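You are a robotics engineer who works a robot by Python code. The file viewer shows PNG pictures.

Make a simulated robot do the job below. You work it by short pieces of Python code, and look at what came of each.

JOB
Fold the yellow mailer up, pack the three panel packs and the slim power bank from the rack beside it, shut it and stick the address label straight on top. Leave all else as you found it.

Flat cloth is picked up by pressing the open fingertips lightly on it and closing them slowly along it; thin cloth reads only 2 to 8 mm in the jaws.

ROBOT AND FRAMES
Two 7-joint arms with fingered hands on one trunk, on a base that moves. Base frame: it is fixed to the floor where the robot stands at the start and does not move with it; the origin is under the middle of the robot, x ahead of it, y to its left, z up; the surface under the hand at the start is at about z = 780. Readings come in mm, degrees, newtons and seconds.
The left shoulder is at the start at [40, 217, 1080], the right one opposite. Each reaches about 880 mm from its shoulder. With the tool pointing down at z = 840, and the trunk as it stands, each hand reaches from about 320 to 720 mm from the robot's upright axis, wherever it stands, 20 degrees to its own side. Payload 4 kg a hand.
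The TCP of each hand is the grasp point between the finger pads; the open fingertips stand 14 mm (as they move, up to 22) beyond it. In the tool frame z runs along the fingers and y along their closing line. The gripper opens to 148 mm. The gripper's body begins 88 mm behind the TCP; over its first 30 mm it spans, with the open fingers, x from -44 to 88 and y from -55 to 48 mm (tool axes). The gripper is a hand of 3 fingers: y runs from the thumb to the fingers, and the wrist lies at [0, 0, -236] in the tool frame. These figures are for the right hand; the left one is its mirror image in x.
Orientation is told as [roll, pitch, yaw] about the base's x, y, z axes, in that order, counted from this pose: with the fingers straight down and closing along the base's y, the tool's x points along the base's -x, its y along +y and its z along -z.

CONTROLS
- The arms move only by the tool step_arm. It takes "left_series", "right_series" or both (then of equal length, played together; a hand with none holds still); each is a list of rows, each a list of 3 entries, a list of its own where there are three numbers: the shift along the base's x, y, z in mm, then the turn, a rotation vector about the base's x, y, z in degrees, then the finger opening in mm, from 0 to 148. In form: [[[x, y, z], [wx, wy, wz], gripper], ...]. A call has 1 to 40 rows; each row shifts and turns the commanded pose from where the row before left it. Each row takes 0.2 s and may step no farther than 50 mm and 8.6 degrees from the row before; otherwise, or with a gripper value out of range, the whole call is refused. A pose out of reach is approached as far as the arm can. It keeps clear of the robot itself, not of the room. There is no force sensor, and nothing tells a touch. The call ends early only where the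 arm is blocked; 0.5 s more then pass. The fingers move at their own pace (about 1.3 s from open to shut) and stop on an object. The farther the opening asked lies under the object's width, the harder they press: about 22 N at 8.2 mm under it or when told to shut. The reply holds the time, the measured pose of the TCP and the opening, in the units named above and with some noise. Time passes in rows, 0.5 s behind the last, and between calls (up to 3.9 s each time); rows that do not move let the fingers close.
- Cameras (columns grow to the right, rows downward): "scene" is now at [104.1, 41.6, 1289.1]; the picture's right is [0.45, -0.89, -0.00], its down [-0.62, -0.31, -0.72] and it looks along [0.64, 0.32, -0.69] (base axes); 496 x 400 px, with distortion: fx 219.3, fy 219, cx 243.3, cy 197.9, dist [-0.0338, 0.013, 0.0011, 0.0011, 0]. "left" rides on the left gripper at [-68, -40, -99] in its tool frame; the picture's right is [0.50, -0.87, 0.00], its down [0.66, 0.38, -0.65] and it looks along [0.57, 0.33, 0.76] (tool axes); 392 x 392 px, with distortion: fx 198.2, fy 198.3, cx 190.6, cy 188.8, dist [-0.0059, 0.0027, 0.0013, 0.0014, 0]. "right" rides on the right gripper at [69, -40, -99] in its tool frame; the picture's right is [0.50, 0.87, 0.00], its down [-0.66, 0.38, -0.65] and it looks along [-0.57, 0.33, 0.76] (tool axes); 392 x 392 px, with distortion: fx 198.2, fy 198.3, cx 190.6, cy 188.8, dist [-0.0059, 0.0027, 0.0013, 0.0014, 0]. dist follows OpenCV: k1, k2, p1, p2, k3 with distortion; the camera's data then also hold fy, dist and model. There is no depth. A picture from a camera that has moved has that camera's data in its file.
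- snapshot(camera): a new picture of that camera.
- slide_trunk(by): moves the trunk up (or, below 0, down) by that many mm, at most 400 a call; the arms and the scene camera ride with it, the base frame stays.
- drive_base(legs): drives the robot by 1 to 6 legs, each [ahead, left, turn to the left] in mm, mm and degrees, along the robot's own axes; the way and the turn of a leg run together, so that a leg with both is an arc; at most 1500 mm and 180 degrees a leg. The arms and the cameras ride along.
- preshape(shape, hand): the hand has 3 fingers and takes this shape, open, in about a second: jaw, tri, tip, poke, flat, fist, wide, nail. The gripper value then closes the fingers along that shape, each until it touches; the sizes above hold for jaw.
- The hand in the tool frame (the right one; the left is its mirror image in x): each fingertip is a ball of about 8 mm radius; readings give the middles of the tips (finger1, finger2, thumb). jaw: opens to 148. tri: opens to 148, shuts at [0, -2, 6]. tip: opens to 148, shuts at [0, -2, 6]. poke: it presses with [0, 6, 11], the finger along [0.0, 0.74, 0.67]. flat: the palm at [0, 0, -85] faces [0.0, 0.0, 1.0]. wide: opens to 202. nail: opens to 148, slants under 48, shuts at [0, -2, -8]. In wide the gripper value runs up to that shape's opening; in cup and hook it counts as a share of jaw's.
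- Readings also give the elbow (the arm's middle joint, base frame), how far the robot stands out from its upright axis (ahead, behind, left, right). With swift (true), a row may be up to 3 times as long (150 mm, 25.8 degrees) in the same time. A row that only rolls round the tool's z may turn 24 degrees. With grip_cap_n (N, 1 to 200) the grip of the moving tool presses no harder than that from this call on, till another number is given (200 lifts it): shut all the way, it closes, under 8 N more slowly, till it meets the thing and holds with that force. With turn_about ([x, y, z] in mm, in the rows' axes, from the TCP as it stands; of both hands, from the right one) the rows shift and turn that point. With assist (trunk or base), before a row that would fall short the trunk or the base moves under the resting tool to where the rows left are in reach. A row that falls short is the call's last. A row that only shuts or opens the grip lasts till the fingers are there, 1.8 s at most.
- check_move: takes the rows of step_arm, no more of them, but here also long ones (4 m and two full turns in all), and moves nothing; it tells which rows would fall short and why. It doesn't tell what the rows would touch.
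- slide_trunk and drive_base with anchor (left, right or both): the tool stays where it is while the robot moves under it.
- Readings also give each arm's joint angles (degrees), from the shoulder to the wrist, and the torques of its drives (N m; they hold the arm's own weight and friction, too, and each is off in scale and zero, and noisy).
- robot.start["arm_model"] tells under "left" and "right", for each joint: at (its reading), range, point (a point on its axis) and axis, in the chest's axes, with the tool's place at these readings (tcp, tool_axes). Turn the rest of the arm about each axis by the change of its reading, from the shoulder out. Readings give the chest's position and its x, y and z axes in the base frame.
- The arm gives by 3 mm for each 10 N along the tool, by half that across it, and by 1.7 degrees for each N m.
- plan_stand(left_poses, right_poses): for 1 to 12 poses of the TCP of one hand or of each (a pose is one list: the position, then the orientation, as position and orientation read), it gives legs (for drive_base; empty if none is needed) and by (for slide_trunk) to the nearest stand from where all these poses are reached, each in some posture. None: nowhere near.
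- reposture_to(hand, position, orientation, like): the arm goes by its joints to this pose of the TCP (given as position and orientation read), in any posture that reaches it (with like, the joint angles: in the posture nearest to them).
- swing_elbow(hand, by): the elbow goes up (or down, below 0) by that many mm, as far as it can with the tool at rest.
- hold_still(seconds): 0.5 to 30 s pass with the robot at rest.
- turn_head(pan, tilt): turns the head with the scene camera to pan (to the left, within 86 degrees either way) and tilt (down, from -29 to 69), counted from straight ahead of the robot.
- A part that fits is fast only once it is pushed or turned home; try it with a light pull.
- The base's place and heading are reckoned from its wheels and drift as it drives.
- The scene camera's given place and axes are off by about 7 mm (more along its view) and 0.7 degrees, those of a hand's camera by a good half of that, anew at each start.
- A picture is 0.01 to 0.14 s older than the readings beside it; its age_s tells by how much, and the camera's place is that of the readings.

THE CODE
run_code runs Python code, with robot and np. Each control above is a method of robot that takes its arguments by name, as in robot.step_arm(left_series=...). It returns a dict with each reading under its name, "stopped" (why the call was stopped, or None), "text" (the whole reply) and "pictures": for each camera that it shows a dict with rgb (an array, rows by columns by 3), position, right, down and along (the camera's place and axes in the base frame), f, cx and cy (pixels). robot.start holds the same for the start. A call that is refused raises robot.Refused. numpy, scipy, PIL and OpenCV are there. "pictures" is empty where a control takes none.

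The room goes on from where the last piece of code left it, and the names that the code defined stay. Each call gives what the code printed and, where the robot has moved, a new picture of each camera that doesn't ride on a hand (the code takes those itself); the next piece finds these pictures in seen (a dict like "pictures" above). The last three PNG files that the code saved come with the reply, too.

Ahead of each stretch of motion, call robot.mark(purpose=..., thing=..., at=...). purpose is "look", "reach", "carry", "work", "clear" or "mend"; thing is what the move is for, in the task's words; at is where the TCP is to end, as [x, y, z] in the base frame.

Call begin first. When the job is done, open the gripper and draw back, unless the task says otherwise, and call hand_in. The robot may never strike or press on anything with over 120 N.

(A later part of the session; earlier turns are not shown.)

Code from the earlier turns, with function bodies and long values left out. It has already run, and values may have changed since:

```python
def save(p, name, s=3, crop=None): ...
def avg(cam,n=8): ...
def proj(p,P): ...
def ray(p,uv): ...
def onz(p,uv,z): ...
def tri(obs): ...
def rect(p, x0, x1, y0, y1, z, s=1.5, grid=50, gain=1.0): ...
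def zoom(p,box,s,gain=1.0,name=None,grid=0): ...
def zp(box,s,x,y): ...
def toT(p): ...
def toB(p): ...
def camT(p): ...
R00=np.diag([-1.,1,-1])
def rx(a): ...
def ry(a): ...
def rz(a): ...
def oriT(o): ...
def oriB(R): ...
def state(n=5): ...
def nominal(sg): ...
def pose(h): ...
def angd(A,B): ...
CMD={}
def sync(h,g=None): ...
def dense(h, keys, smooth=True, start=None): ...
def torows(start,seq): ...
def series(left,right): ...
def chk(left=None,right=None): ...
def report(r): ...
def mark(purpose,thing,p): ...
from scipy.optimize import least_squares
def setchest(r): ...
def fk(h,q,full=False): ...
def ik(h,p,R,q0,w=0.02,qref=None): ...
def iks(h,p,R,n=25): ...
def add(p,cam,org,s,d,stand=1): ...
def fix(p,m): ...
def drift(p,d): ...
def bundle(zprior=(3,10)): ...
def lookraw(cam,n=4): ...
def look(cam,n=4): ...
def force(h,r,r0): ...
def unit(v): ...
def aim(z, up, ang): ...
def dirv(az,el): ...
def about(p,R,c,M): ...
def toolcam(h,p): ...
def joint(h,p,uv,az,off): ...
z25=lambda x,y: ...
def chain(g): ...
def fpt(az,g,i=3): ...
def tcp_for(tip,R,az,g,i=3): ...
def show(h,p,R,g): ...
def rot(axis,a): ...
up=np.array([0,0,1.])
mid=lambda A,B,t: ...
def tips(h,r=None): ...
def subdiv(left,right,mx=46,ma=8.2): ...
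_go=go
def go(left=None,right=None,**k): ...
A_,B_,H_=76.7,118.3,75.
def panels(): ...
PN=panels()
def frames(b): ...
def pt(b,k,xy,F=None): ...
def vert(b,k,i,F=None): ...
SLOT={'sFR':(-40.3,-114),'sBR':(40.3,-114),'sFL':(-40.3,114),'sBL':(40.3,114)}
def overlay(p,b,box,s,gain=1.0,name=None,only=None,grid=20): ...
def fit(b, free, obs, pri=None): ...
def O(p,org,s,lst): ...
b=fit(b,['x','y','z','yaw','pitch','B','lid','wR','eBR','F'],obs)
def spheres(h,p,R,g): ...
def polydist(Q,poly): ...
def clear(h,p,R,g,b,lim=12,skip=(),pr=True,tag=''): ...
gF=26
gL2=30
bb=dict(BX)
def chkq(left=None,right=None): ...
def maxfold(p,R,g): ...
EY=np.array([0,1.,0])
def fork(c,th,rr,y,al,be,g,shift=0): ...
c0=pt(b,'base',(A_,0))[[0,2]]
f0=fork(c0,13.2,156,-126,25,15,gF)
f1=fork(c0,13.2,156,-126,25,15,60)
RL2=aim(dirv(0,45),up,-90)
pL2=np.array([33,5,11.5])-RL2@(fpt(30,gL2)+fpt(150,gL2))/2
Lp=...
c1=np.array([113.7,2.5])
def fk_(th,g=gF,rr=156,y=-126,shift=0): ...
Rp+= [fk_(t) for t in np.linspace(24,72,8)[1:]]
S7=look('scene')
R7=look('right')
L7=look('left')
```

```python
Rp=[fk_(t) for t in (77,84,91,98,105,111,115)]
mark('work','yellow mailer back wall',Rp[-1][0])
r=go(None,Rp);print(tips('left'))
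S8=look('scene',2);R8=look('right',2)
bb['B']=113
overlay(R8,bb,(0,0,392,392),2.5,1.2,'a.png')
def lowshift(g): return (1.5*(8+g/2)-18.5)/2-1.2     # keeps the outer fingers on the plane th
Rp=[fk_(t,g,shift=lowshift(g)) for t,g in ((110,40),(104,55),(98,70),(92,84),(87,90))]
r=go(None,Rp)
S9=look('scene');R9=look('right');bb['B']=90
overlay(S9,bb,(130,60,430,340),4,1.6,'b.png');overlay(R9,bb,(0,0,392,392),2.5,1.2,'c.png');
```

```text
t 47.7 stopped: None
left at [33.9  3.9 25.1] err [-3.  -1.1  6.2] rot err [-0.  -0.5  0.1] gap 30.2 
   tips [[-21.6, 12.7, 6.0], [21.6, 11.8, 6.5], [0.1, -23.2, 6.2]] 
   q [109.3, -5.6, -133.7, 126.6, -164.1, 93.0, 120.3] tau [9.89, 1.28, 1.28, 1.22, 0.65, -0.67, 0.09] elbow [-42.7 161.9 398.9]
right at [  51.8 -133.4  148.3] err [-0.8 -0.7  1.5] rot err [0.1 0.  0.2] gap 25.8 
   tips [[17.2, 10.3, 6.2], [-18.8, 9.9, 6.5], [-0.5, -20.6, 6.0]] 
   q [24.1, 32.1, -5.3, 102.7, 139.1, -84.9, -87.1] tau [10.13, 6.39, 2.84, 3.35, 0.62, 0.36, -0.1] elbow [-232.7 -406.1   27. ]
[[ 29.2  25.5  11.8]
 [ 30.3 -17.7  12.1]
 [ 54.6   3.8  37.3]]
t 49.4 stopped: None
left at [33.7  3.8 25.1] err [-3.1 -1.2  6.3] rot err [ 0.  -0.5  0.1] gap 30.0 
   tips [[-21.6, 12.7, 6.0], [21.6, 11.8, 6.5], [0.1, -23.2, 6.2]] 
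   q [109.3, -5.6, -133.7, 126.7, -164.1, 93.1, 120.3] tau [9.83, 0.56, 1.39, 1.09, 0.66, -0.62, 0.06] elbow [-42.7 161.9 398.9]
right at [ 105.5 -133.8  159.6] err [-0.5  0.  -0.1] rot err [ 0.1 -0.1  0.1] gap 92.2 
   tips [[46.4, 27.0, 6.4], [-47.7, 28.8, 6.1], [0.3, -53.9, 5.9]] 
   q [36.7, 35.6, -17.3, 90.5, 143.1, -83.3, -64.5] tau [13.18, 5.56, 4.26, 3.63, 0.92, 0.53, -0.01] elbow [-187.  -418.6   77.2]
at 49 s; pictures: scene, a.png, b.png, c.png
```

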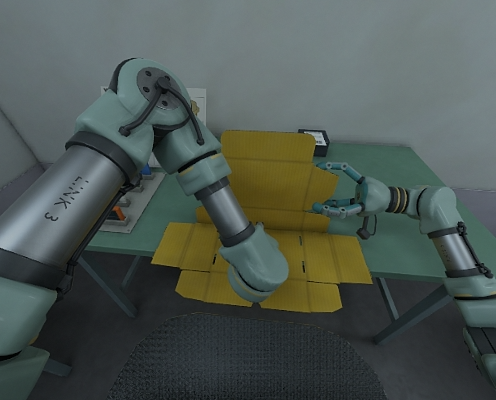

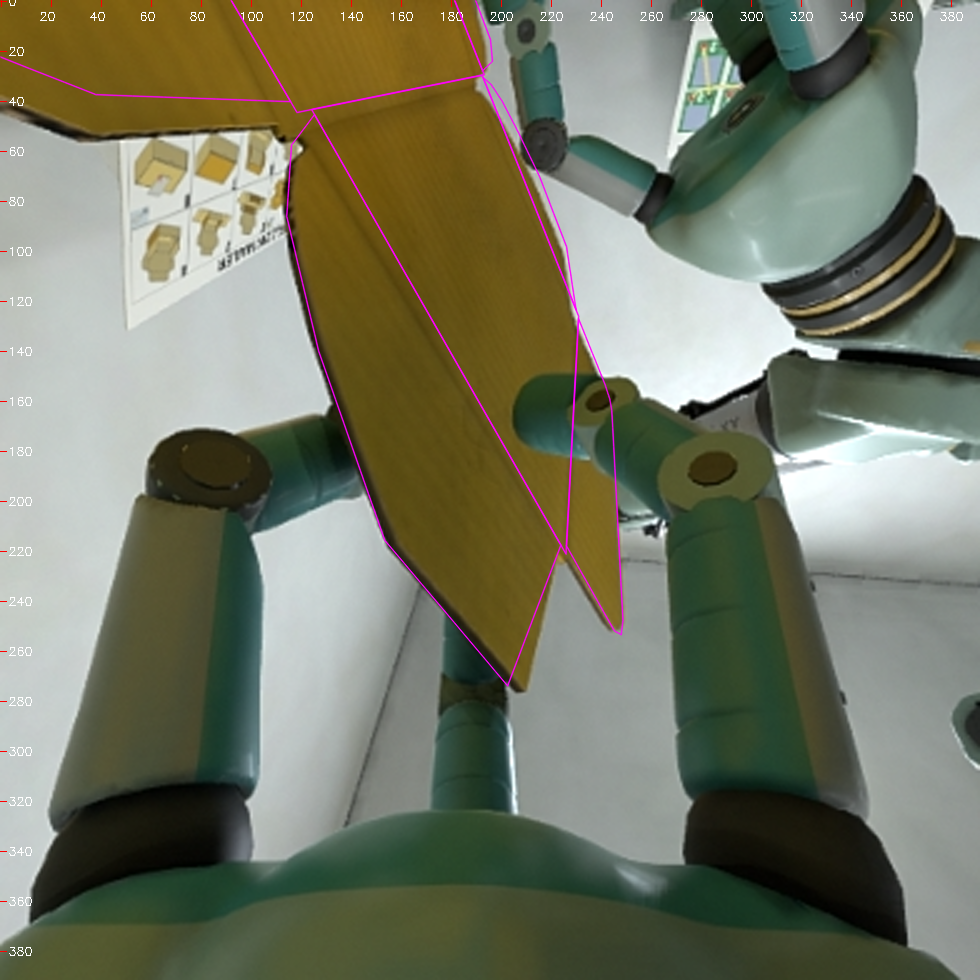

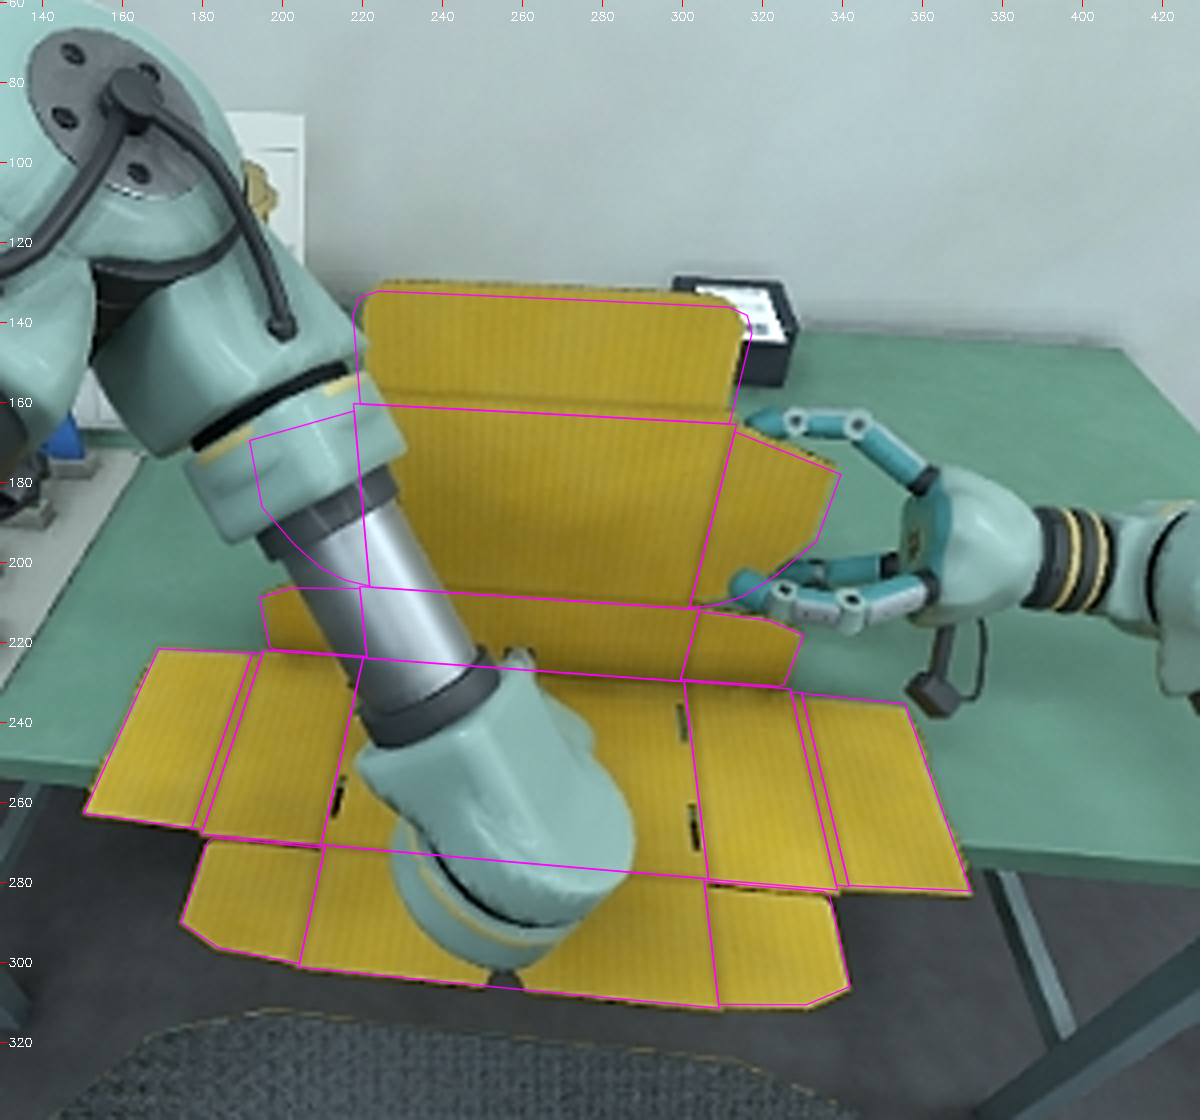

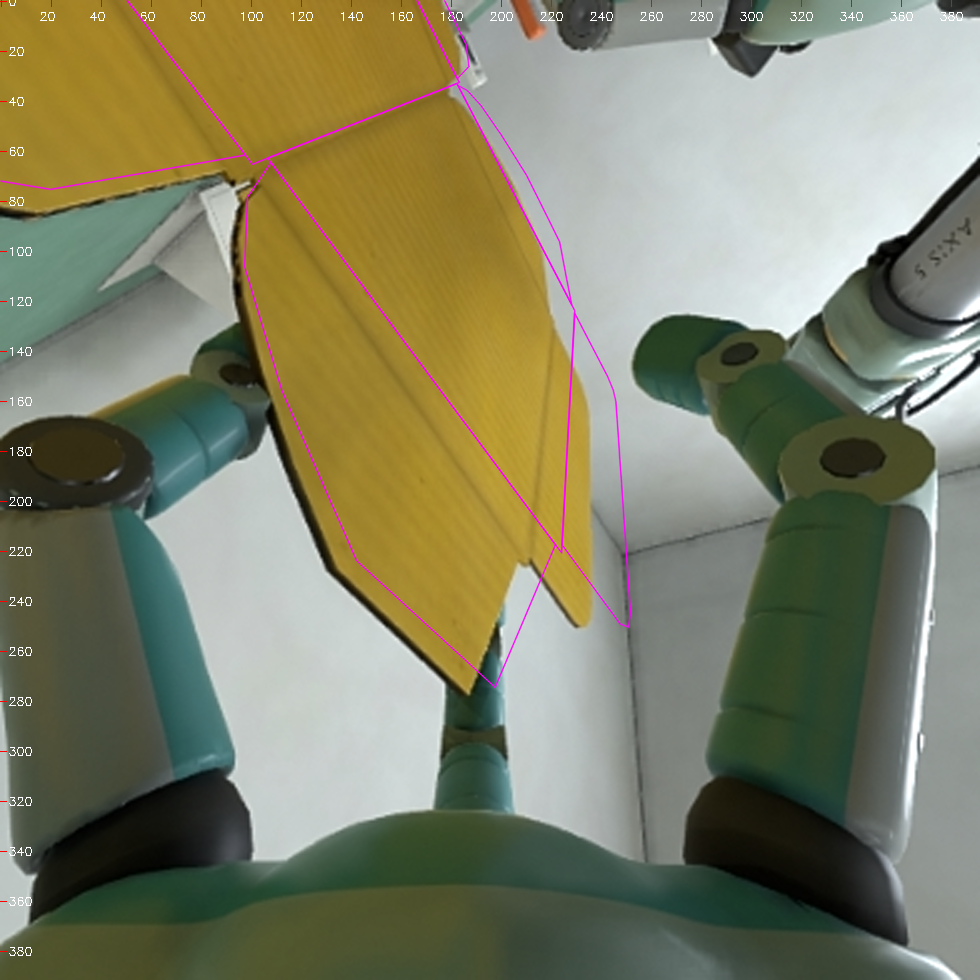

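```python
o8=O(R8,(0,0),2.5,[('wR',0,(303,143)),('wR',4,(389,540)),('wR',5,(526,690)),('lid',3,(560,552)),('lid',1,(472,90)),('eBR',4,(90,132))])
bb.update(B=110,lid=4);b8=fit(bb,['B','lid','wR','eBR'],o8)
o9=O(R9,(0,0),2.5,[('wR',0,(255,186)),('wR',4,(331,568)),('wR',5,(472,692)),('lid',3,(528,560)),('lid',1,(450,90)),('eBR',4,(35,213))])
bb.update(B=86,lid=0);b9=fit(bb,['B','lid','wR','eBR'],o9)
Rp=[fk_(t,90,shift=lowshift(90)) for t in (81,76,73)]
r=go(None,Rp)
S9=look('scene');R9=look('right');bb['B']=80
overlay(S9,bb,(130,60,430,340),4,1.6,'b.png');overlay(R9,bb,(0,0,392,392),2.5,1.2,'c.png');
```

```text
{'B': 108.2, 'lid': 6.8, 'wR': 4.9, 'eBR': 4.4} rms 4.16
{'B': 85.3, 'lid': 1.9, 'wR': 2.6, 'eBR': -0.1} rms 1.55
t 51.7 stopped: None
left at [33.7  3.7 25. ] err [-3.1 -1.3  6.2] rot err [ 0.  -0.5  0.2] gap 30.0 
   tips [[-21.6, 12.7, 6.0], [21.6, 11.8, 6.5], [0.1, -23.2, 6.2]] 
   q [109.3, -5.7, -133.7, 126.6, -164.0, 93.1, 120.3] tau [10.14, 1.1, 1.62, 1.28, 0.61, -0.67, 0.05] elbow [-42.7 161.9 398.9]
right at [ 144.  -135.2  156.5] err [ 0.1 -1.1  0.4] rot err [ 0.  0. -0.] gap 90.7 
   tips [[45.9, 26.6, 5.8], [-46.2, 26.0, 6.1], [0.3, -53.9, 5.9]] 
   q [40.6, 33.5, -20.6, 81.0, 145.8, -81.8, -56.9] tau [15.05, 5.39, 4.84, 4.71, 1.06, 0.48, -0.02] elbow [-162.8 -404.6   83.1]
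at 52 s; pictures: scene, b.png, c.png
```

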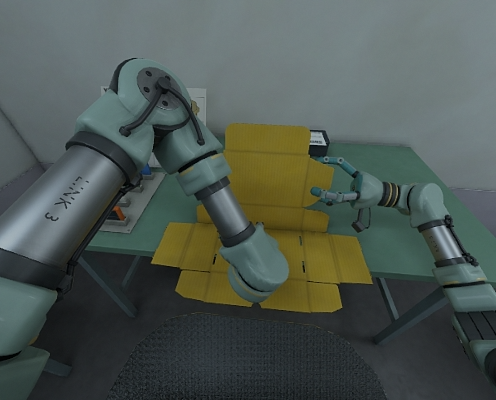

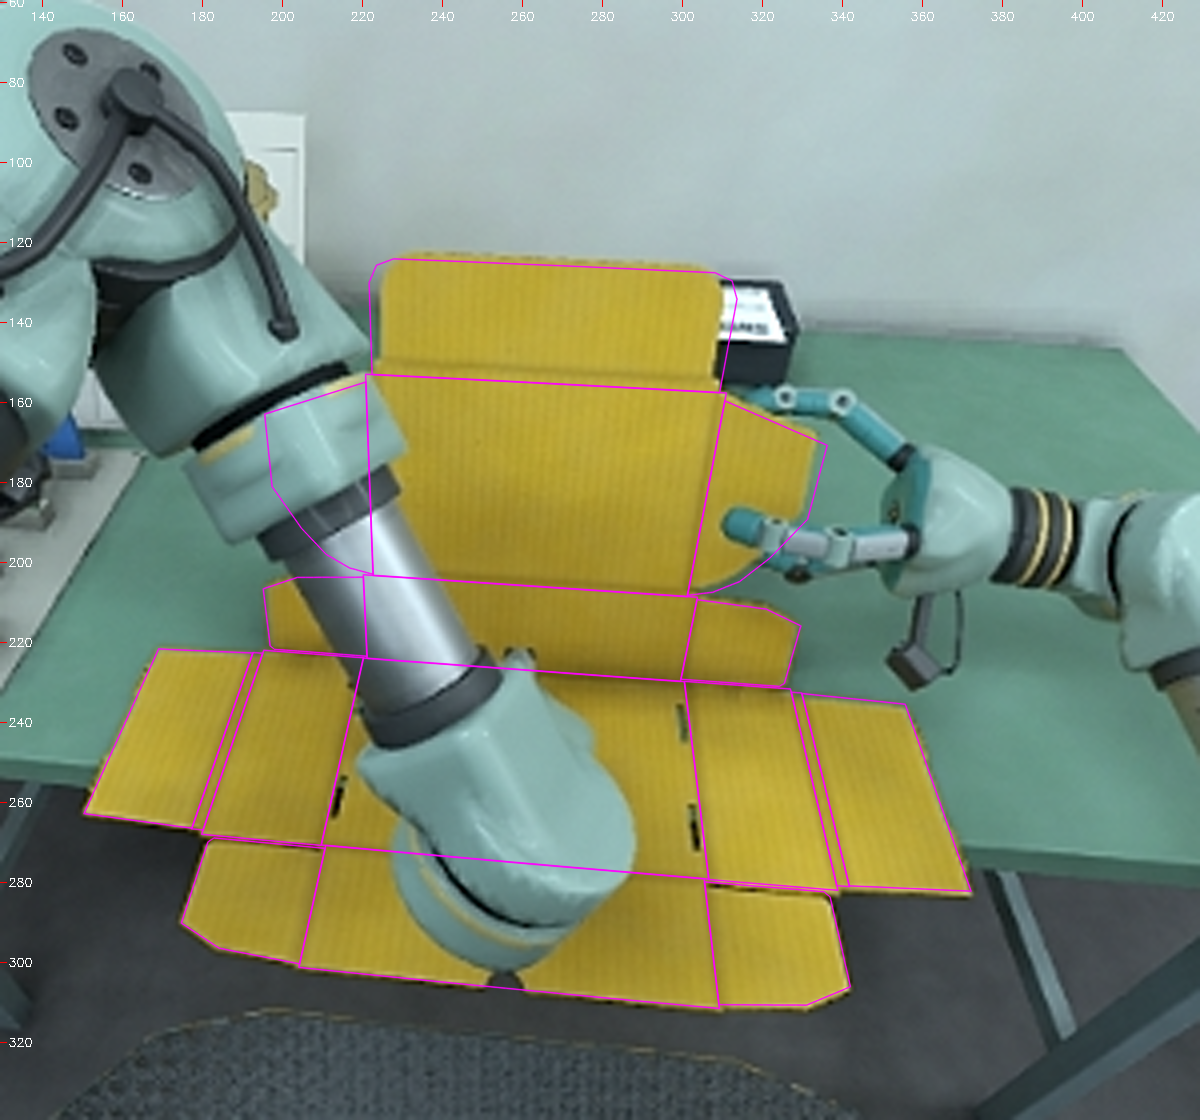

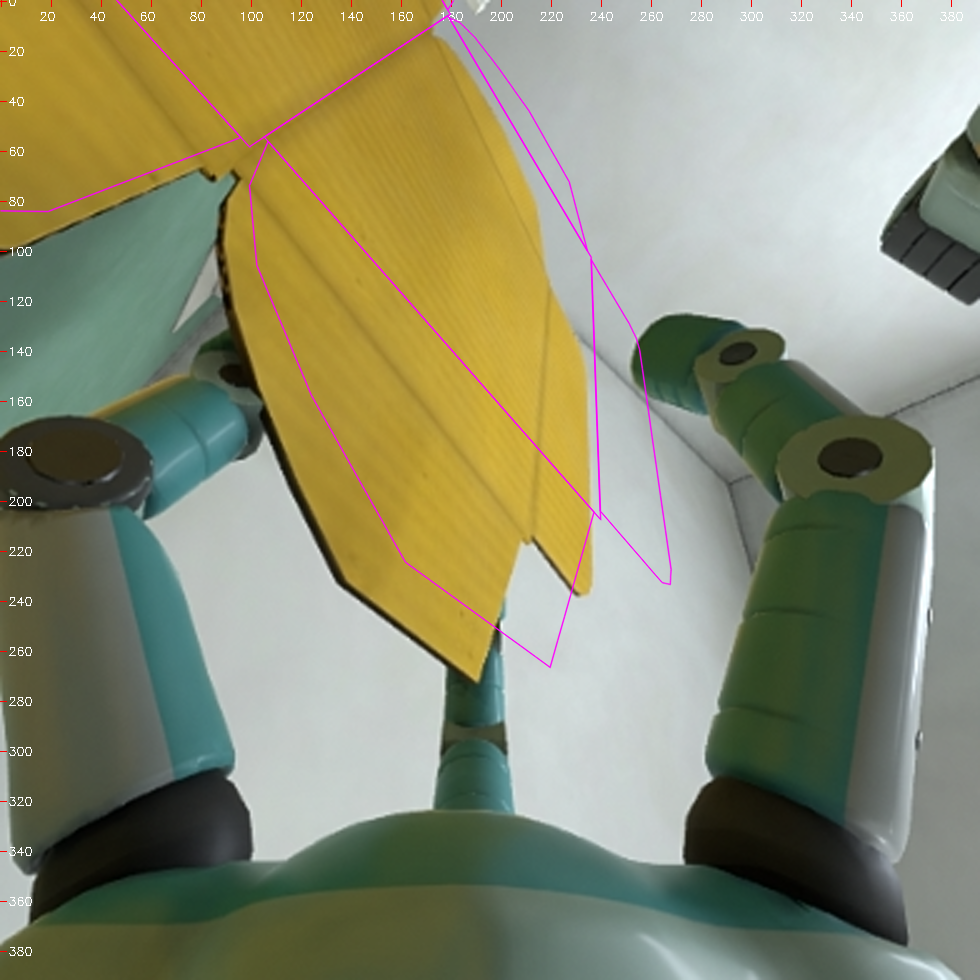

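```python
def frames(b):
    F={'base':(rz(b['yaw'])@ry(-b['pitch'])@rx(b['roll']),np.array([b['x'],b['y'],b['z']]))}
    for k,(par,c,ax,poly) in PN.items():
        if par is None: continue
        R,t=F[par];M=rot(ax,b[k]);c=np.array([c[0],c[1],b.get('hz',0.)]);F[k]=(R@M,R@(c-M@c)+t)
    return F
o7=O(R7,(0,0),2.5,[('wR',0,(278,145)),('wR',4,(411,566)),('wR',5,(540,674)),('lid',3,(566,530)),('lid',1,(459,10)),('eBR',4,(62,203))])
o10=O(R9,(0,0),2.5,[('wR',0,(240,177)),('wR',4,(345,581)),('wR',5,(480,679)),('lid',3,(532,540)),('lid',1,(430,37))])
sets=[o7,o8,o9,o10];B0=[70,108,85,72]
def f(x):
    res=[]
    for j,o in enumerate(sets):
        c=dict(bb);c.update(hz=x[0],x=x[1],y=x[2],yaw=x[3],z=x[4],B=x[5+3*j],lid=x[6+3*j],wR=x[7+3*j],eBR=0);F=frames(c)
        for p,k,i,uv in o: res+=list(proj(p,vert(c,k,i,F))[0]-uv)
    return np.r_[res,(x[1]-37)/2,(x[2]+.5)/2,(x[3]-.5)/.5,(x[4]-2.5)/1]
s=least_squares(f,np.r_[0,37,-.5,.5,2.5,np.array([[a,0,0] for a in B0]).ravel()],loss='soft_l1')
print(s.x[:5],'\n',s.x[5:].reshape(-1,3),np.sqrt(np.mean(s.fun**2)))
```

```text
[ 1.3 33.2 -0.2  0.3  2.2] 
 [[ 62.9   9.5   5.3]
 [107.    7.4   4.5]
 [ 82.7   4.6   2.6]
 [ 69.1   4.4   2.3]] 1.4547752678937755
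at 52 s; pictures: none, as the robot has not moved
```

```python
Rp=[fk_(t,90,shift=lowshift(90)) for t in (67,60,53,48)]
mark('work','yellow mailer back wall',Rp[-1][0])
r=go(None,Rp)
S10=look('scene');R10=look('right');bb.update(B=50,lid=2,wR=1,eBR=0,hz=1.,x=35.5)
overlay(S10,bb,(130,60,430,340),4,1.6,'b.png');overlay(R10,bb,(0,0,392,392),2.5,1.2,'c.png');
```

```text
t 53.1 stopped: None
left at [33.8  4.1 24.7] err [-3.1 -0.9  5.8] rot err [ 0.  -0.4  0.1] gap 29.7 
   tips [[-20.4, 10.7, 6.0], [19.5, 11.9, 6.4], [0.1, -23.2, 6.2]] 
   q [109.3, -5.7, -133.7, 126.7, -164.1, 93.1, 120.3] tau [10.03, 0.61, 1.66, 0.8, 0.58, -0.63, 0.08] elbow [-42.7 161.9 398.9]
right at [ 204.1 -135.4  128.2] err [-0.5 -0.9  0.3] rot err [ 0.2 -0.2  0. ] gap 90.3 
   tips [[45.9, 26.6, 5.8], [-46.1, 27.4, 5.8], [-0.3, -53.1, 6.2]] 
   q [43.9, 30.3, -25.0, 68.7, 145.6, -74.5, -42.6] tau [15.1, 4.46, 3.4, 3.78, 0.85, 0.36, 0.13] elbow [-142.4 -385.3   91.1]
at 53 s; pictures: scene, b.png, c.png
```

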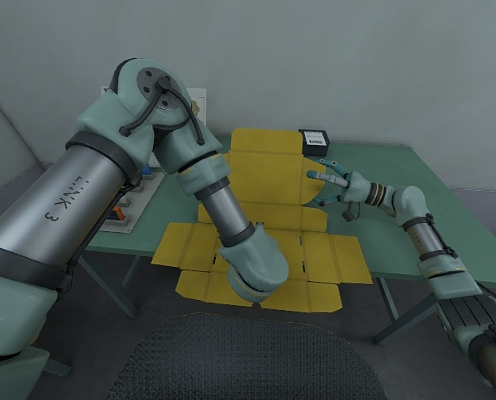

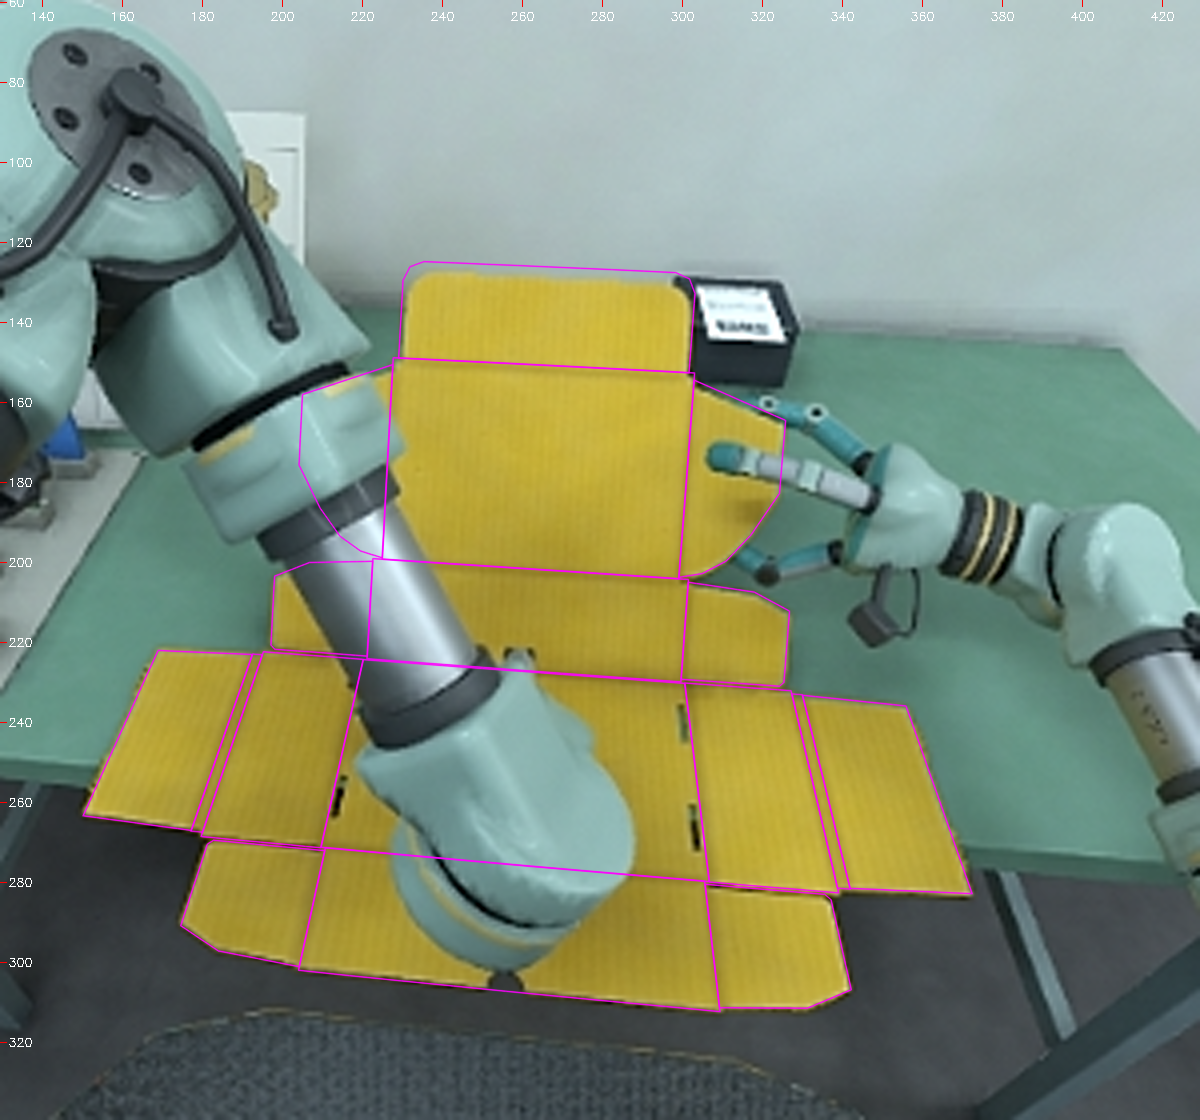

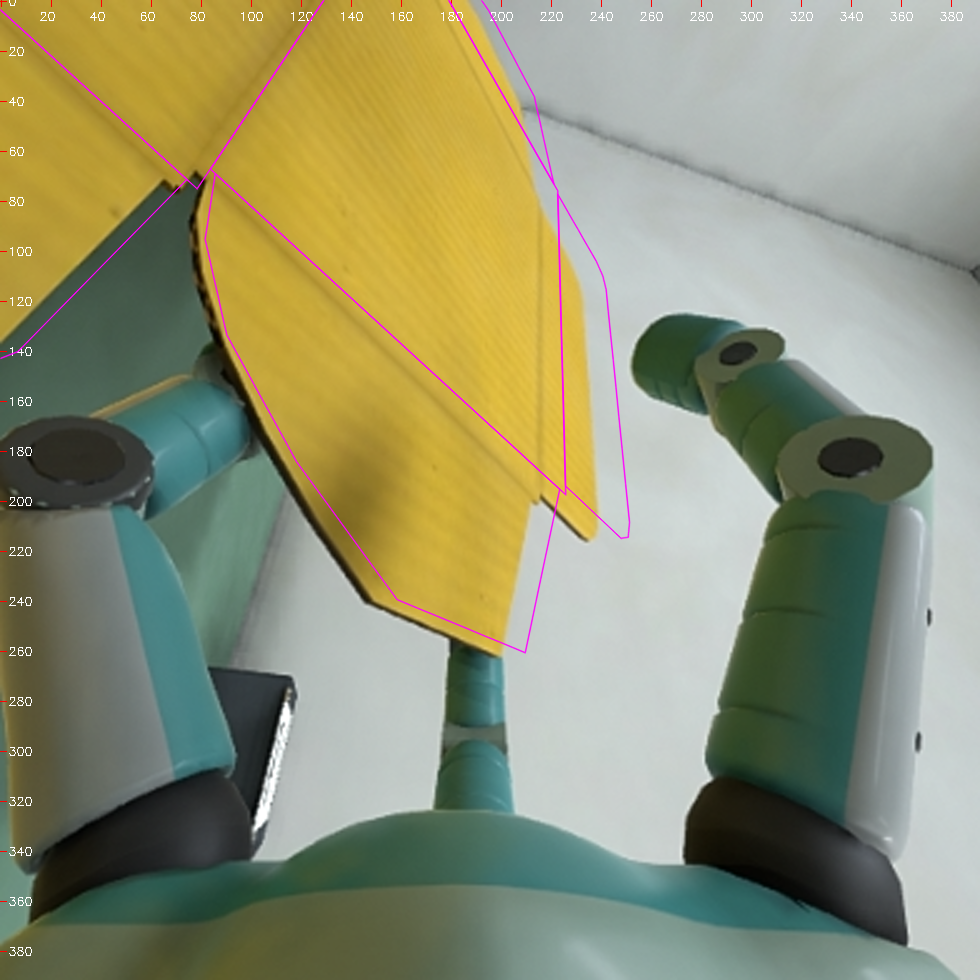

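```python
freeR=[([105.1,7.1,-89.1,75.7,143.9,-118.6,19.6],[16.93,0.62,5.15,-1.28,0.14,-0.08,0.06]),
([105.1,7.2,-89.1,75.8,144.0,-118.6,19.6],[17.88,-0.17,5.46,-2.06,0.27,-0.09,0.08]),
([105.1,7.0,-89.1,75.7,144.0,-118.6,19.7],[17.64,1.59,5.55,-1.35,0.08,-0.08,-0.01]),
([78.4,33.9,-60.7,28.5,148.1,-119.5,-54.3],[18.99,1.84,2.88,2.08,0.64,0.32,-0.04]),
([78.2,34.1,-60.4,29.1,147.7,-119.4,-54.0],[18.43,2.92,2.61,1.93,0.73,0.31,0.04]),
([78.2,34.1,-60.4,29.2,147.7,-119.3,-53.9],[18.21,2.31,2.85,2.39,0.72,0.2,-0.06]),
([57.5,43.1,-37.2,56.9,148.0,-100.0,-14.4],[15.02,6.51,4.59,3.99,0.78,0.47,0.03]),
([72.6,32.7,-61.0,57.6,97.5,-75.1,39.3],[18.33,2.02,5.0,2.1,0.28,0.33,0.0]),
([47.2,43.2,-37.6,66.5,143.9,-70.0,-6.2],[15.06,6.22,5.21,3.03,0.78,0.33,-0.01]),
([47.3,43.1,-37.6,66.5,143.9,-70.0,-6.2],[14.18,7.04,4.53,3.5,0.89,0.42,-0.07]),
([48.9,29.8,-38.1,60.2,137.9,-59.5,-14.6],[15.43,4.19,3.94,3.87,0.75,0.39,0.17])]
load={72:([43.2,30.5,-20.0,74.0,145.8,-85.6,-57.0],[15.87,4.85,4.21,4.45,1.34,0.38,-0.06]),
115:([24.1,32.1,-5.3,102.7,139.1,-84.9,-87.1],[10.13,6.39,2.84,3.35,0.62,0.36,-0.1]),
87:([36.7,35.6,-17.3,90.5,143.1,-83.3,-64.5],[13.18,5.56,4.26,3.63,0.92,0.53,-0.01]),
73:([40.6,33.5,-20.6,81.0,145.8,-81.8,-56.9],[15.05,5.39,4.84,4.71,1.06,0.48,-0.02]),
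48:([43.9,30.3,-25.0,68.7,145.6,-74.5,-42.6],[15.1,4.46,3.4,3.78,0.85,0.36,0.13])}
def feats(h,q):
    P,R,pts,axs=fk(h,q,True);w=pts[5];c=w+R[:,2]*100
    return [np.cross(axs[i],(c-w)/1000)[2]*9.81 for i in (4,5)],[np.cross(axs[i],(P-w)/1000) for i in (4,5)]
G=np.array([feats('right',q)[0] for q,t in freeR]);Tq=np.array([t[4:6] for q,t in freeR]);co=[]
for i in range(2):
    c=np.linalg.lstsq(np.c_[G[:,i],np.ones(len(G))],Tq[:,i],rcond=None)[0];co.append(c);print(np.round(c,3).tolist(),np.round(Tq[:,i]-G[:,i]*c[0]-c[1],2).tolist())
for th,(q,t) in load.items():
    g,J=feats('right',q);n=np.array([-np.sin(np.radians(th)),0,np.cos(np.radians(th))])
    d=[t[4+i]-g[i]*co[i][0]-co[i][1] for i in range(2)];print(th,np.round(d,2).tolist(),np.round([J[0]@n,J[1]@n],3).tolist(),'F %.2f'%((d[0]*(J[0]@n)+d[1]*(J[1]@n))/((J[0]@n)**2+(J[1]@n)**2)))
o11=O(R10,(0,0),2.5,[('wR',0,(207,173)),('wR',4,(372,601)),('wR',5,(502,656)),('lid',3,(536,496))])
c=dict(bb);c.update(hz=1.3,x=33.2,y=-.2,yaw=.3,z=2.2);fit(c,['B','lid','wR'],o11);
```

```text
[0.802, 0.167] [-0.03, 0.1, -0.09, -0.05, 0.04, 0.03, -0.07, -0.0, -0.02, 0.09, -0.01]
[0.999, -0.074] [-0.01, -0.02, -0.01, 0.06, 0.05, -0.06, 0.01, -0.08, -0.05, 0.04, 0.08]
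72 [0.47, -0.15] [0.137, -0.091] F 2.87
115 [-0.17, -0.29] [0.033, -0.169] F 1.46
87 [0.11, -0.08] [0.116, -0.113] F 0.80
73 [0.22, -0.06] [0.139, -0.09] F 1.28
48 [-0.0, -0.04] [0.172, -0.042] F 0.05
{'B': 47.3, 'lid': 1.1, 'wR': 2.0} rms 1.41
at 53 s; pictures: none, as the robot has not moved
```

```python
LOG=[]
_go0=_go
def _go(left=None,right=None,**k):
    r=_go0(left,right,**k);LOG.append({kk:v for kk,v in r.items() if kk!='pictures'});return r
bb.update(x=36,y=-.5,yaw=.4,B=47,lid=1,wR=0,eBR=0,hz=1.)
gH=92
RL3=rx(-4)@rz(60)@R00
print([ (az,RL3@fpt(az,gH)) for az in (30,150,-90)])
pL3=np.array([58,226,12.])-RL3@(fpt(30,gH)+fpt(-90,gH))/2
show('left',pL3,RL3,gH)
for a in (60,90,120,150,170): c=dict(bb,B=a,lid=5);clear('left',pL3,RL3,gH,c,25,tag=a)
Lp=dense('left',[(2,CMD['left'][0]+[-2,5,28],None,gL2),(8,pL3+[0,-15,35],RL3,gH),(2,pL3+3*up,RL3,gH),(2,pL3-7*up,RL3,gH)])
def fk2(th,g=None,shift=0):
    g=g or np.interp(th,[100,150],[28,36])
    return fork(c1,th,152,-124,np.interp(th,[20,90,120,155],[25,-5,-5,0]),np.interp(th,[20,90,110,155],[15,8,3,-32]),g,shift)
ths=[52,58,66,74,82,90,98,105,112,119,126,133,140,146,151,154]
Rp=[fk2(t,g,shift=lowshift(g)-lowshift(28)) for t,g in zip(ths[:3],(74,56,40))]+[fk2(t) for t in ths[3:]]
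for t in (90,120,140,154): clear('right',*fk2(t),dict(bb,B=t-5,lid=7),20,tag=t)
print(chkq(Lp,None));print(chkq(None,Rp))
```

```text
[(30, array([-46.8, -27.4,  -4.1])), (150, array([ 0. , 53.4, -9.8])), (-90, array([ 46.8, -27.4,  -4.1]))]
  finger 30 [ 11.2 226.   12. ] [  5.1 223.8  31. ] [  2.  224.4  64.7] [ 26.  241.4 110.2]
  finger 150 [ 58.  306.8   6.3] [ 58.  315.2  24.6] [ 58.  321.1  58. ] [ 58.  296.7 106.3]
  finger -90 [104.8 226.   12. ] [110.9 223.8  31. ] [114.  224.4  64.7] [ 90.  241.4 110.2]
  cam [126.6 299.6 120.1] wrist [ 58.  269.8 251.5]
60 left [ 58. 253.  16.] {'oL': 'f-90_tip 23', 'sL': 'f-90_tip 16', 'iL': 'f30_tip 0', 'table': 'f150_tip -3'}
90 left [ 58. 253.  16.] {'eBL': 'f-90_mid 23', 'oL': 'f-90_tip 23', 'sL': 'f-90_tip 16', 'iL': 'f30_tip 0', 'table': 'f150_tip -3'}
120 left [ 58. 253.  16.] {'oL': 'f-90_tip 23', 'sL': 'f-90_tip 16', 'iL': 'f30_tip 0', 'table': 'f150_tip -3'}
150 left [ 58. 253.  16.] {'oL': 'f-90_tip 23', 'sL': 'f-90_tip 16', 'iL': 'f30_tip 0', 'table': 'f150_tip -3'}
170 left [ 58. 253.  16.] {'oL': 'f-90_tip 23', 'sL': 'f-90_tip 16', 'iL': 'f30_tip 0', 'table': 'f150_tip -3'}
90 right [ 120. -131.  155.] {'lid': 'f150_tip 10', 'wR': 'f-90_tip 1'}
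120 right [  44. -129.  138.] {'lid': 'f150_tip 7', 'wR': 'f-90_tip 1'}
140 right [   3. -127.  107.] {'lid': 'f-90_tip 4', 'wR': 'f-90_tip 1'}
154 right [ -19. -126.   78.] {'lid': 'f-90_tip 1', 'wR': 'f-90_tip 0'}
every row is in reach
every row is in reach
at 53 s; pictures: scene
```

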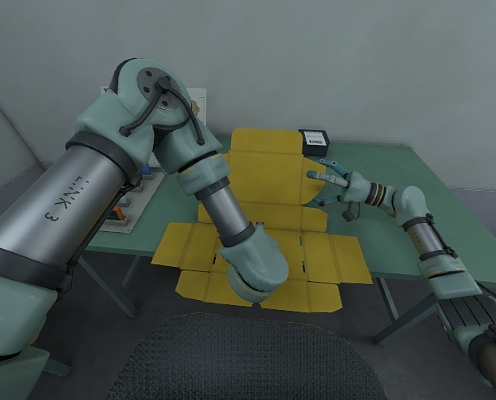

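```python
RL3=rx(2.5)@rz(60)@R00
pL3=np.array([55,228,10.5])-RL3@(fpt(30,gH)+fpt(-90,gH))/2
Lp=dense('left',[(2,CMD['left'][0]+[-2,5,28],None,gL2),(8,pL3+[0,-15,35],RL3,gH),(2,pL3+3*up,RL3,gH),(2,pL3-7*up,RL3,gH)])
mark('reach','yellow mailer',pL3)
r=go(Lp,None);print(tips('left'))
S11=look('scene',2);R11=look('right',2)
mark('work','yellow mailer back wall',Rp[-1][0])
r=go(None,Rp[:10]);print(tips('left'))
S12=look('scene');R12=look('right');L12=look('left')
bb.update(B=114,lid=6,wR=3)
overlay(S12,bb,(130,60,430,340),4,1.6,'a.png');overlay(R12,bb,(0,0,392,392),2.5,1.2,'b.png');overlay(L12,bb,(0,0,392,392),2.5,1.0,'c.png');
```

```text
t 56.6 stopped: None
left at [ 52.4 255.4  17.6] err [-2.6  0.7  6.9] rot err [-1.   0.2 -0.2] gap 91.5 
   tips [[-46.8, 27.0, 6.2], [47.8, 28.5, 5.1], [0.3, -52.9, 6.3]] 
   q [108.4, 41.2, -126.6, 105.3, -104.4, 76.3, 6.4] tau [10.92, -1.9, 2.97, -1.13, -0.46, -0.35, 0.11] elbow [-105.4  442.6  379.2]
right at [ 203.7 -136.9  128.3] err [-0.9 -2.5  0.3] rot err [ 0.1 -0.2 -0.2] gap 90.3 
   tips [[45.9, 26.6, 5.8], [-46.1, 27.4, 5.8], [-0.3, -53.1, 6.2]] 
   q [43.8, 30.2, -24.9, 68.6, 145.7, -74.5, -42.7] tau [15.98, 4.76, 4.02, 3.71, 1.01, 0.31, 0.06] elbow [-146.2 -383.9   86.8]
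[[ 52.5 309.6  12.8]
 [  3.7 228.6  11.9]
 [ 97.9 228.8  10.5]]
t 60.9 stopped: None
left at [ 53.1 255.2  17.6] err [-1.9  0.5  6.9] rot err [-1.   0.5 -0.3] gap 93.0 
   tips [[-46.8, 27.0, 6.2], [46.4, 27.5, 6.1], [-0.1, -55.1, 6.6]] 
   q [108.4, 41.1, -126.6, 104.8, -103.9, 76.5, 5.5] tau [10.87, -3.02, 2.19, -0.65, -0.4, -0.29, 0.27] elbow [-108.8  441.8  377.9]
right at [  46.4 -128.4  141.4] err [0.1 1.2 1.9] rot err [ 0.1 -0.  -0.1] gap 31.7 
   tips [[19.6, 12.2, 6.1], [-20.4, 11.7, 6.0], [0.2, -23.8, 6.6]] 
   q [31.3, 33.0, -11.1, 95.4, 147.4, -97.9, -88.3] tau [11.84, 6.05, 3.36, 3.59, 0.95, 0.29, -0.09] elbow [-201.7 -404.7   53.7]
[[ 53.4 309.4  12.8]
 [  5.9 229.2  11.2]
 [100.7 227.6   9.9]]
at 61 s; pictures: scene, a.png, b.png, c.png
```

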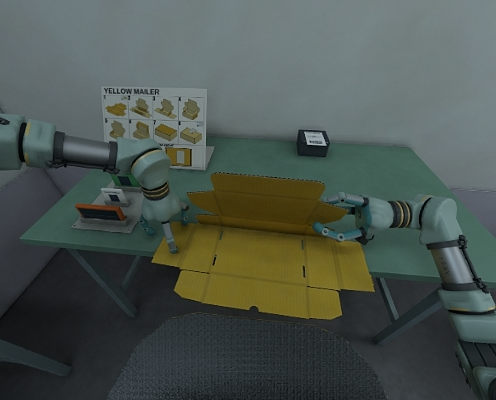

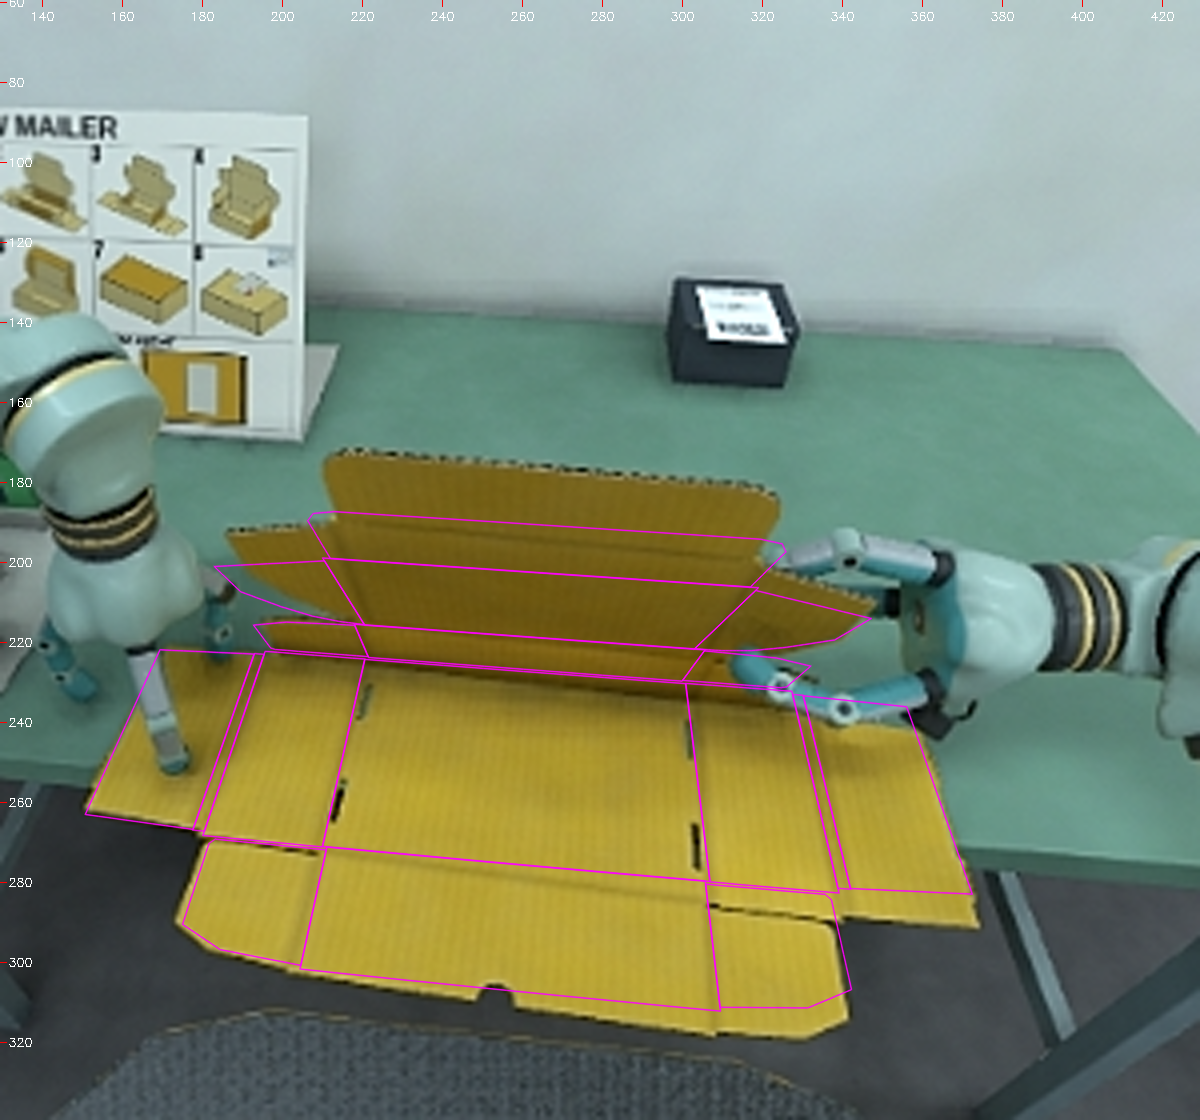

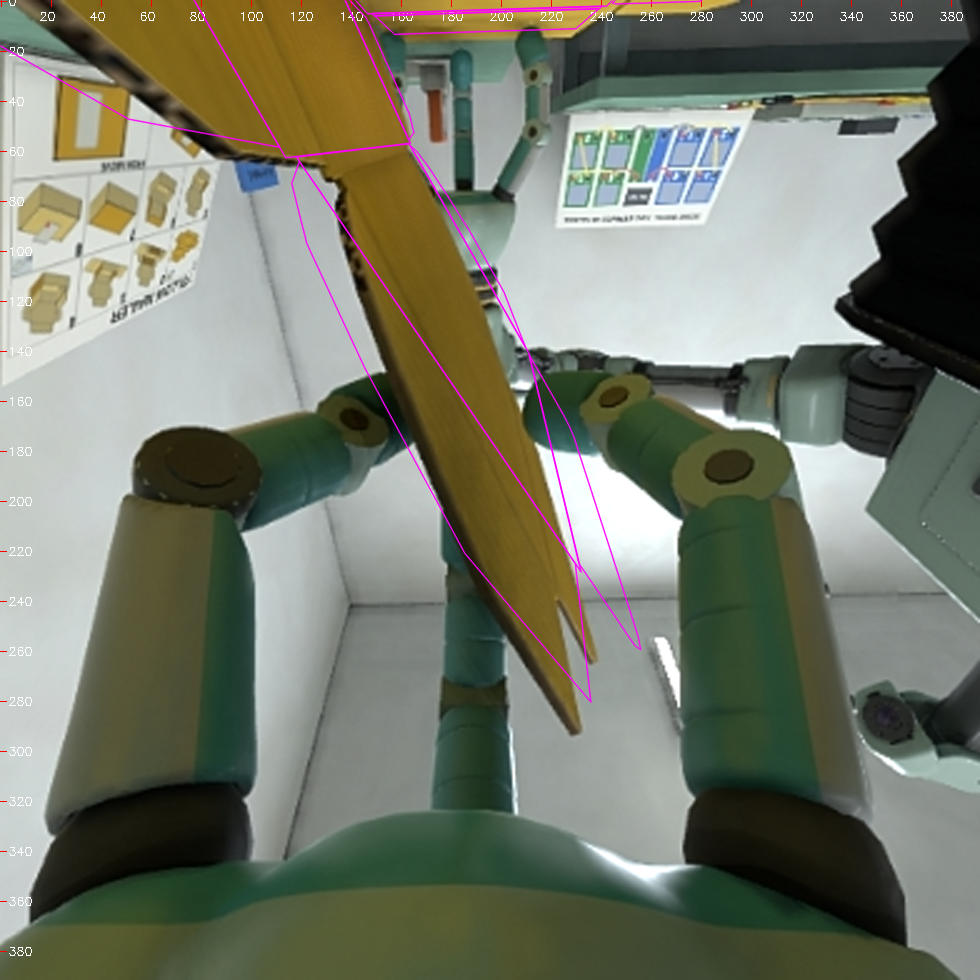

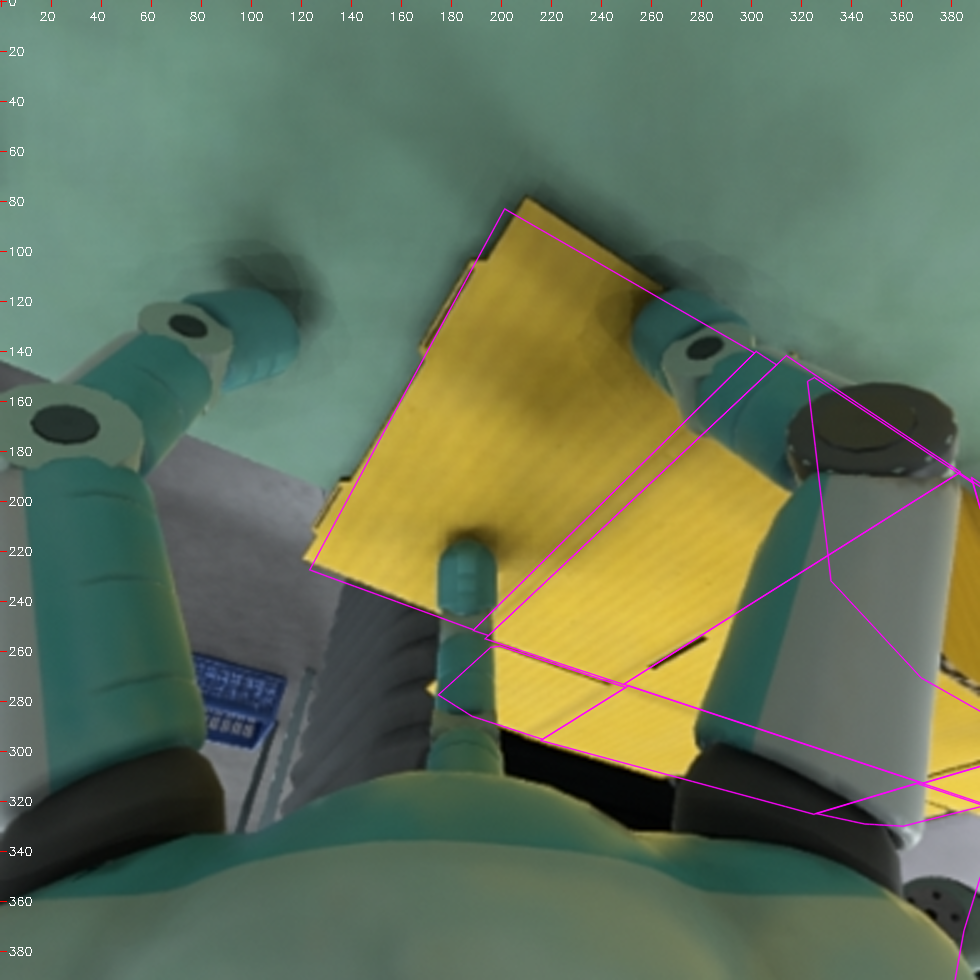

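```python
obs=O(S12,(130,60),4,[('iL',3,(87,810)),('iR',3,(979,926)),('iR',2,(925,729)),('eFR',3,(848,1020)),('eFL',3,(176,916)),('wR',5,(876,608)),('wL',5,(228,531)),('base',SLOT['sBR'],(689,739)),('base',SLOT['sFR'],(696,845)),('base',SLOT['sFL'],(338,800)),('base',SLOT['sBL'],(366,701)),('tuck',3,(331,453)),('tuck',6,(773,490))])
obs+=O(L12,(0,0),2.5,[('iL',2,(527,198)),('iL',3,(304,558))])
obs+=O(R12,(0,0),2.5,[('wR',5,(580,732)),('wR',0,(340,180)),('lid',3,(558,600))])
b12=fit(bb,['x','y','yaw','B','lid','wR','roll'],obs,{'roll':1})
```

```text
{'x': 27.0, 'y': -1.5, 'yaw': -2.4, 'B': 109.8, 'lid': 2.8, 'wR': 2.9, 'roll': -0.3} rms 1.22
at 61 s; pictures: none, as the robot has not moved
```

```python
def inbox(b,s):
    Rb=rz(b['yaw']);return Rb@s[0]+[b['x'],b['y'],0],Rb@s[1],s[2]
def fk3(b,th,g=None,shift=0,rr=147):
    g=g or np.interp(th,[100,150,170],[28,36,44])
    return inbox(b,fork(np.array([A_,3.]),th,rr,-122,np.interp(th,[20,90,120,155],[25,-5,-5,0]),np.interp(th,[20,90,105,155,170],[15,8,3,-32,-45]),g,shift))
Rp=[fk3(b12,t) for t in (119,126,133,140,146,151,155)]
for t in (140,155): clear('right',*fk3(b12,t),dict(b12,B=t-3,lid=3),20,tag=t)
mark('work','yellow mailer back wall',Rp[-1][0])
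r=go(None,Rp);print(tips('left'))
S13=look('scene');R13=look('right');L13=look('left')
bb=dict(b12,B=151,lid=5)
overlay(S13,bb,(130,120,430,380),4,1.6,'a.png');overlay(R13,bb,(0,0,392,392),2.5,1.2,'b.png');overlay(L13,bb,(0,0,392,392),2.5,1.0,'c.png');
```

```text
140 right [  -8. -125.  105.] {'lid': 'f150_tip 3', 'wR': 'f150_tip 2'}
155 right [ -30. -123.   74.] {'lid': 'f-90_tip 2', 'wR': 'f-90_tip 1'}
t 63.5 stopped: None
left at [ 53.  255.2  17.5] err [-2.   0.5  6.9] rot err [-1.   0.5 -0.2] gap 92.0 
   tips [[-46.8, 27.0, 6.2], [46.4, 27.5, 6.1], [0.0, -53.6, 5.8]] 
   q [108.3, 41.1, -126.6, 104.7, -103.8, 76.6, 5.5] tau [11.23, -3.05, 2.55, -0.43, -0.35, -0.41, 0.19] elbow [-108.8  441.8  377.9]
right at [ -30.2 -123.6   76.1] err [ 0.2 -0.9  1.8] rot err [-0.1 -0.5 -0.1] gap 39.9 
   tips [[22.5, 15.2, 6.3], [-22.5, 13.9, 5.9], [0.5, -28.4, 6.1]] 
   q [29.7, 35.3, -14.6, 108.4, 143.8, -115.7, -106.7] tau [8.63, 6.11, 0.87, 3.23, 0.12, -0.24, -0.01] elbow [-213.1 -417.8   54.8]
[[ 53.1 309.5  12.7]
 [  5.7 229.2  11.1]
 [ 99.2 228.5  10.5]]
at 64 s; pictures: scene, a.png, b.png, c.png
```

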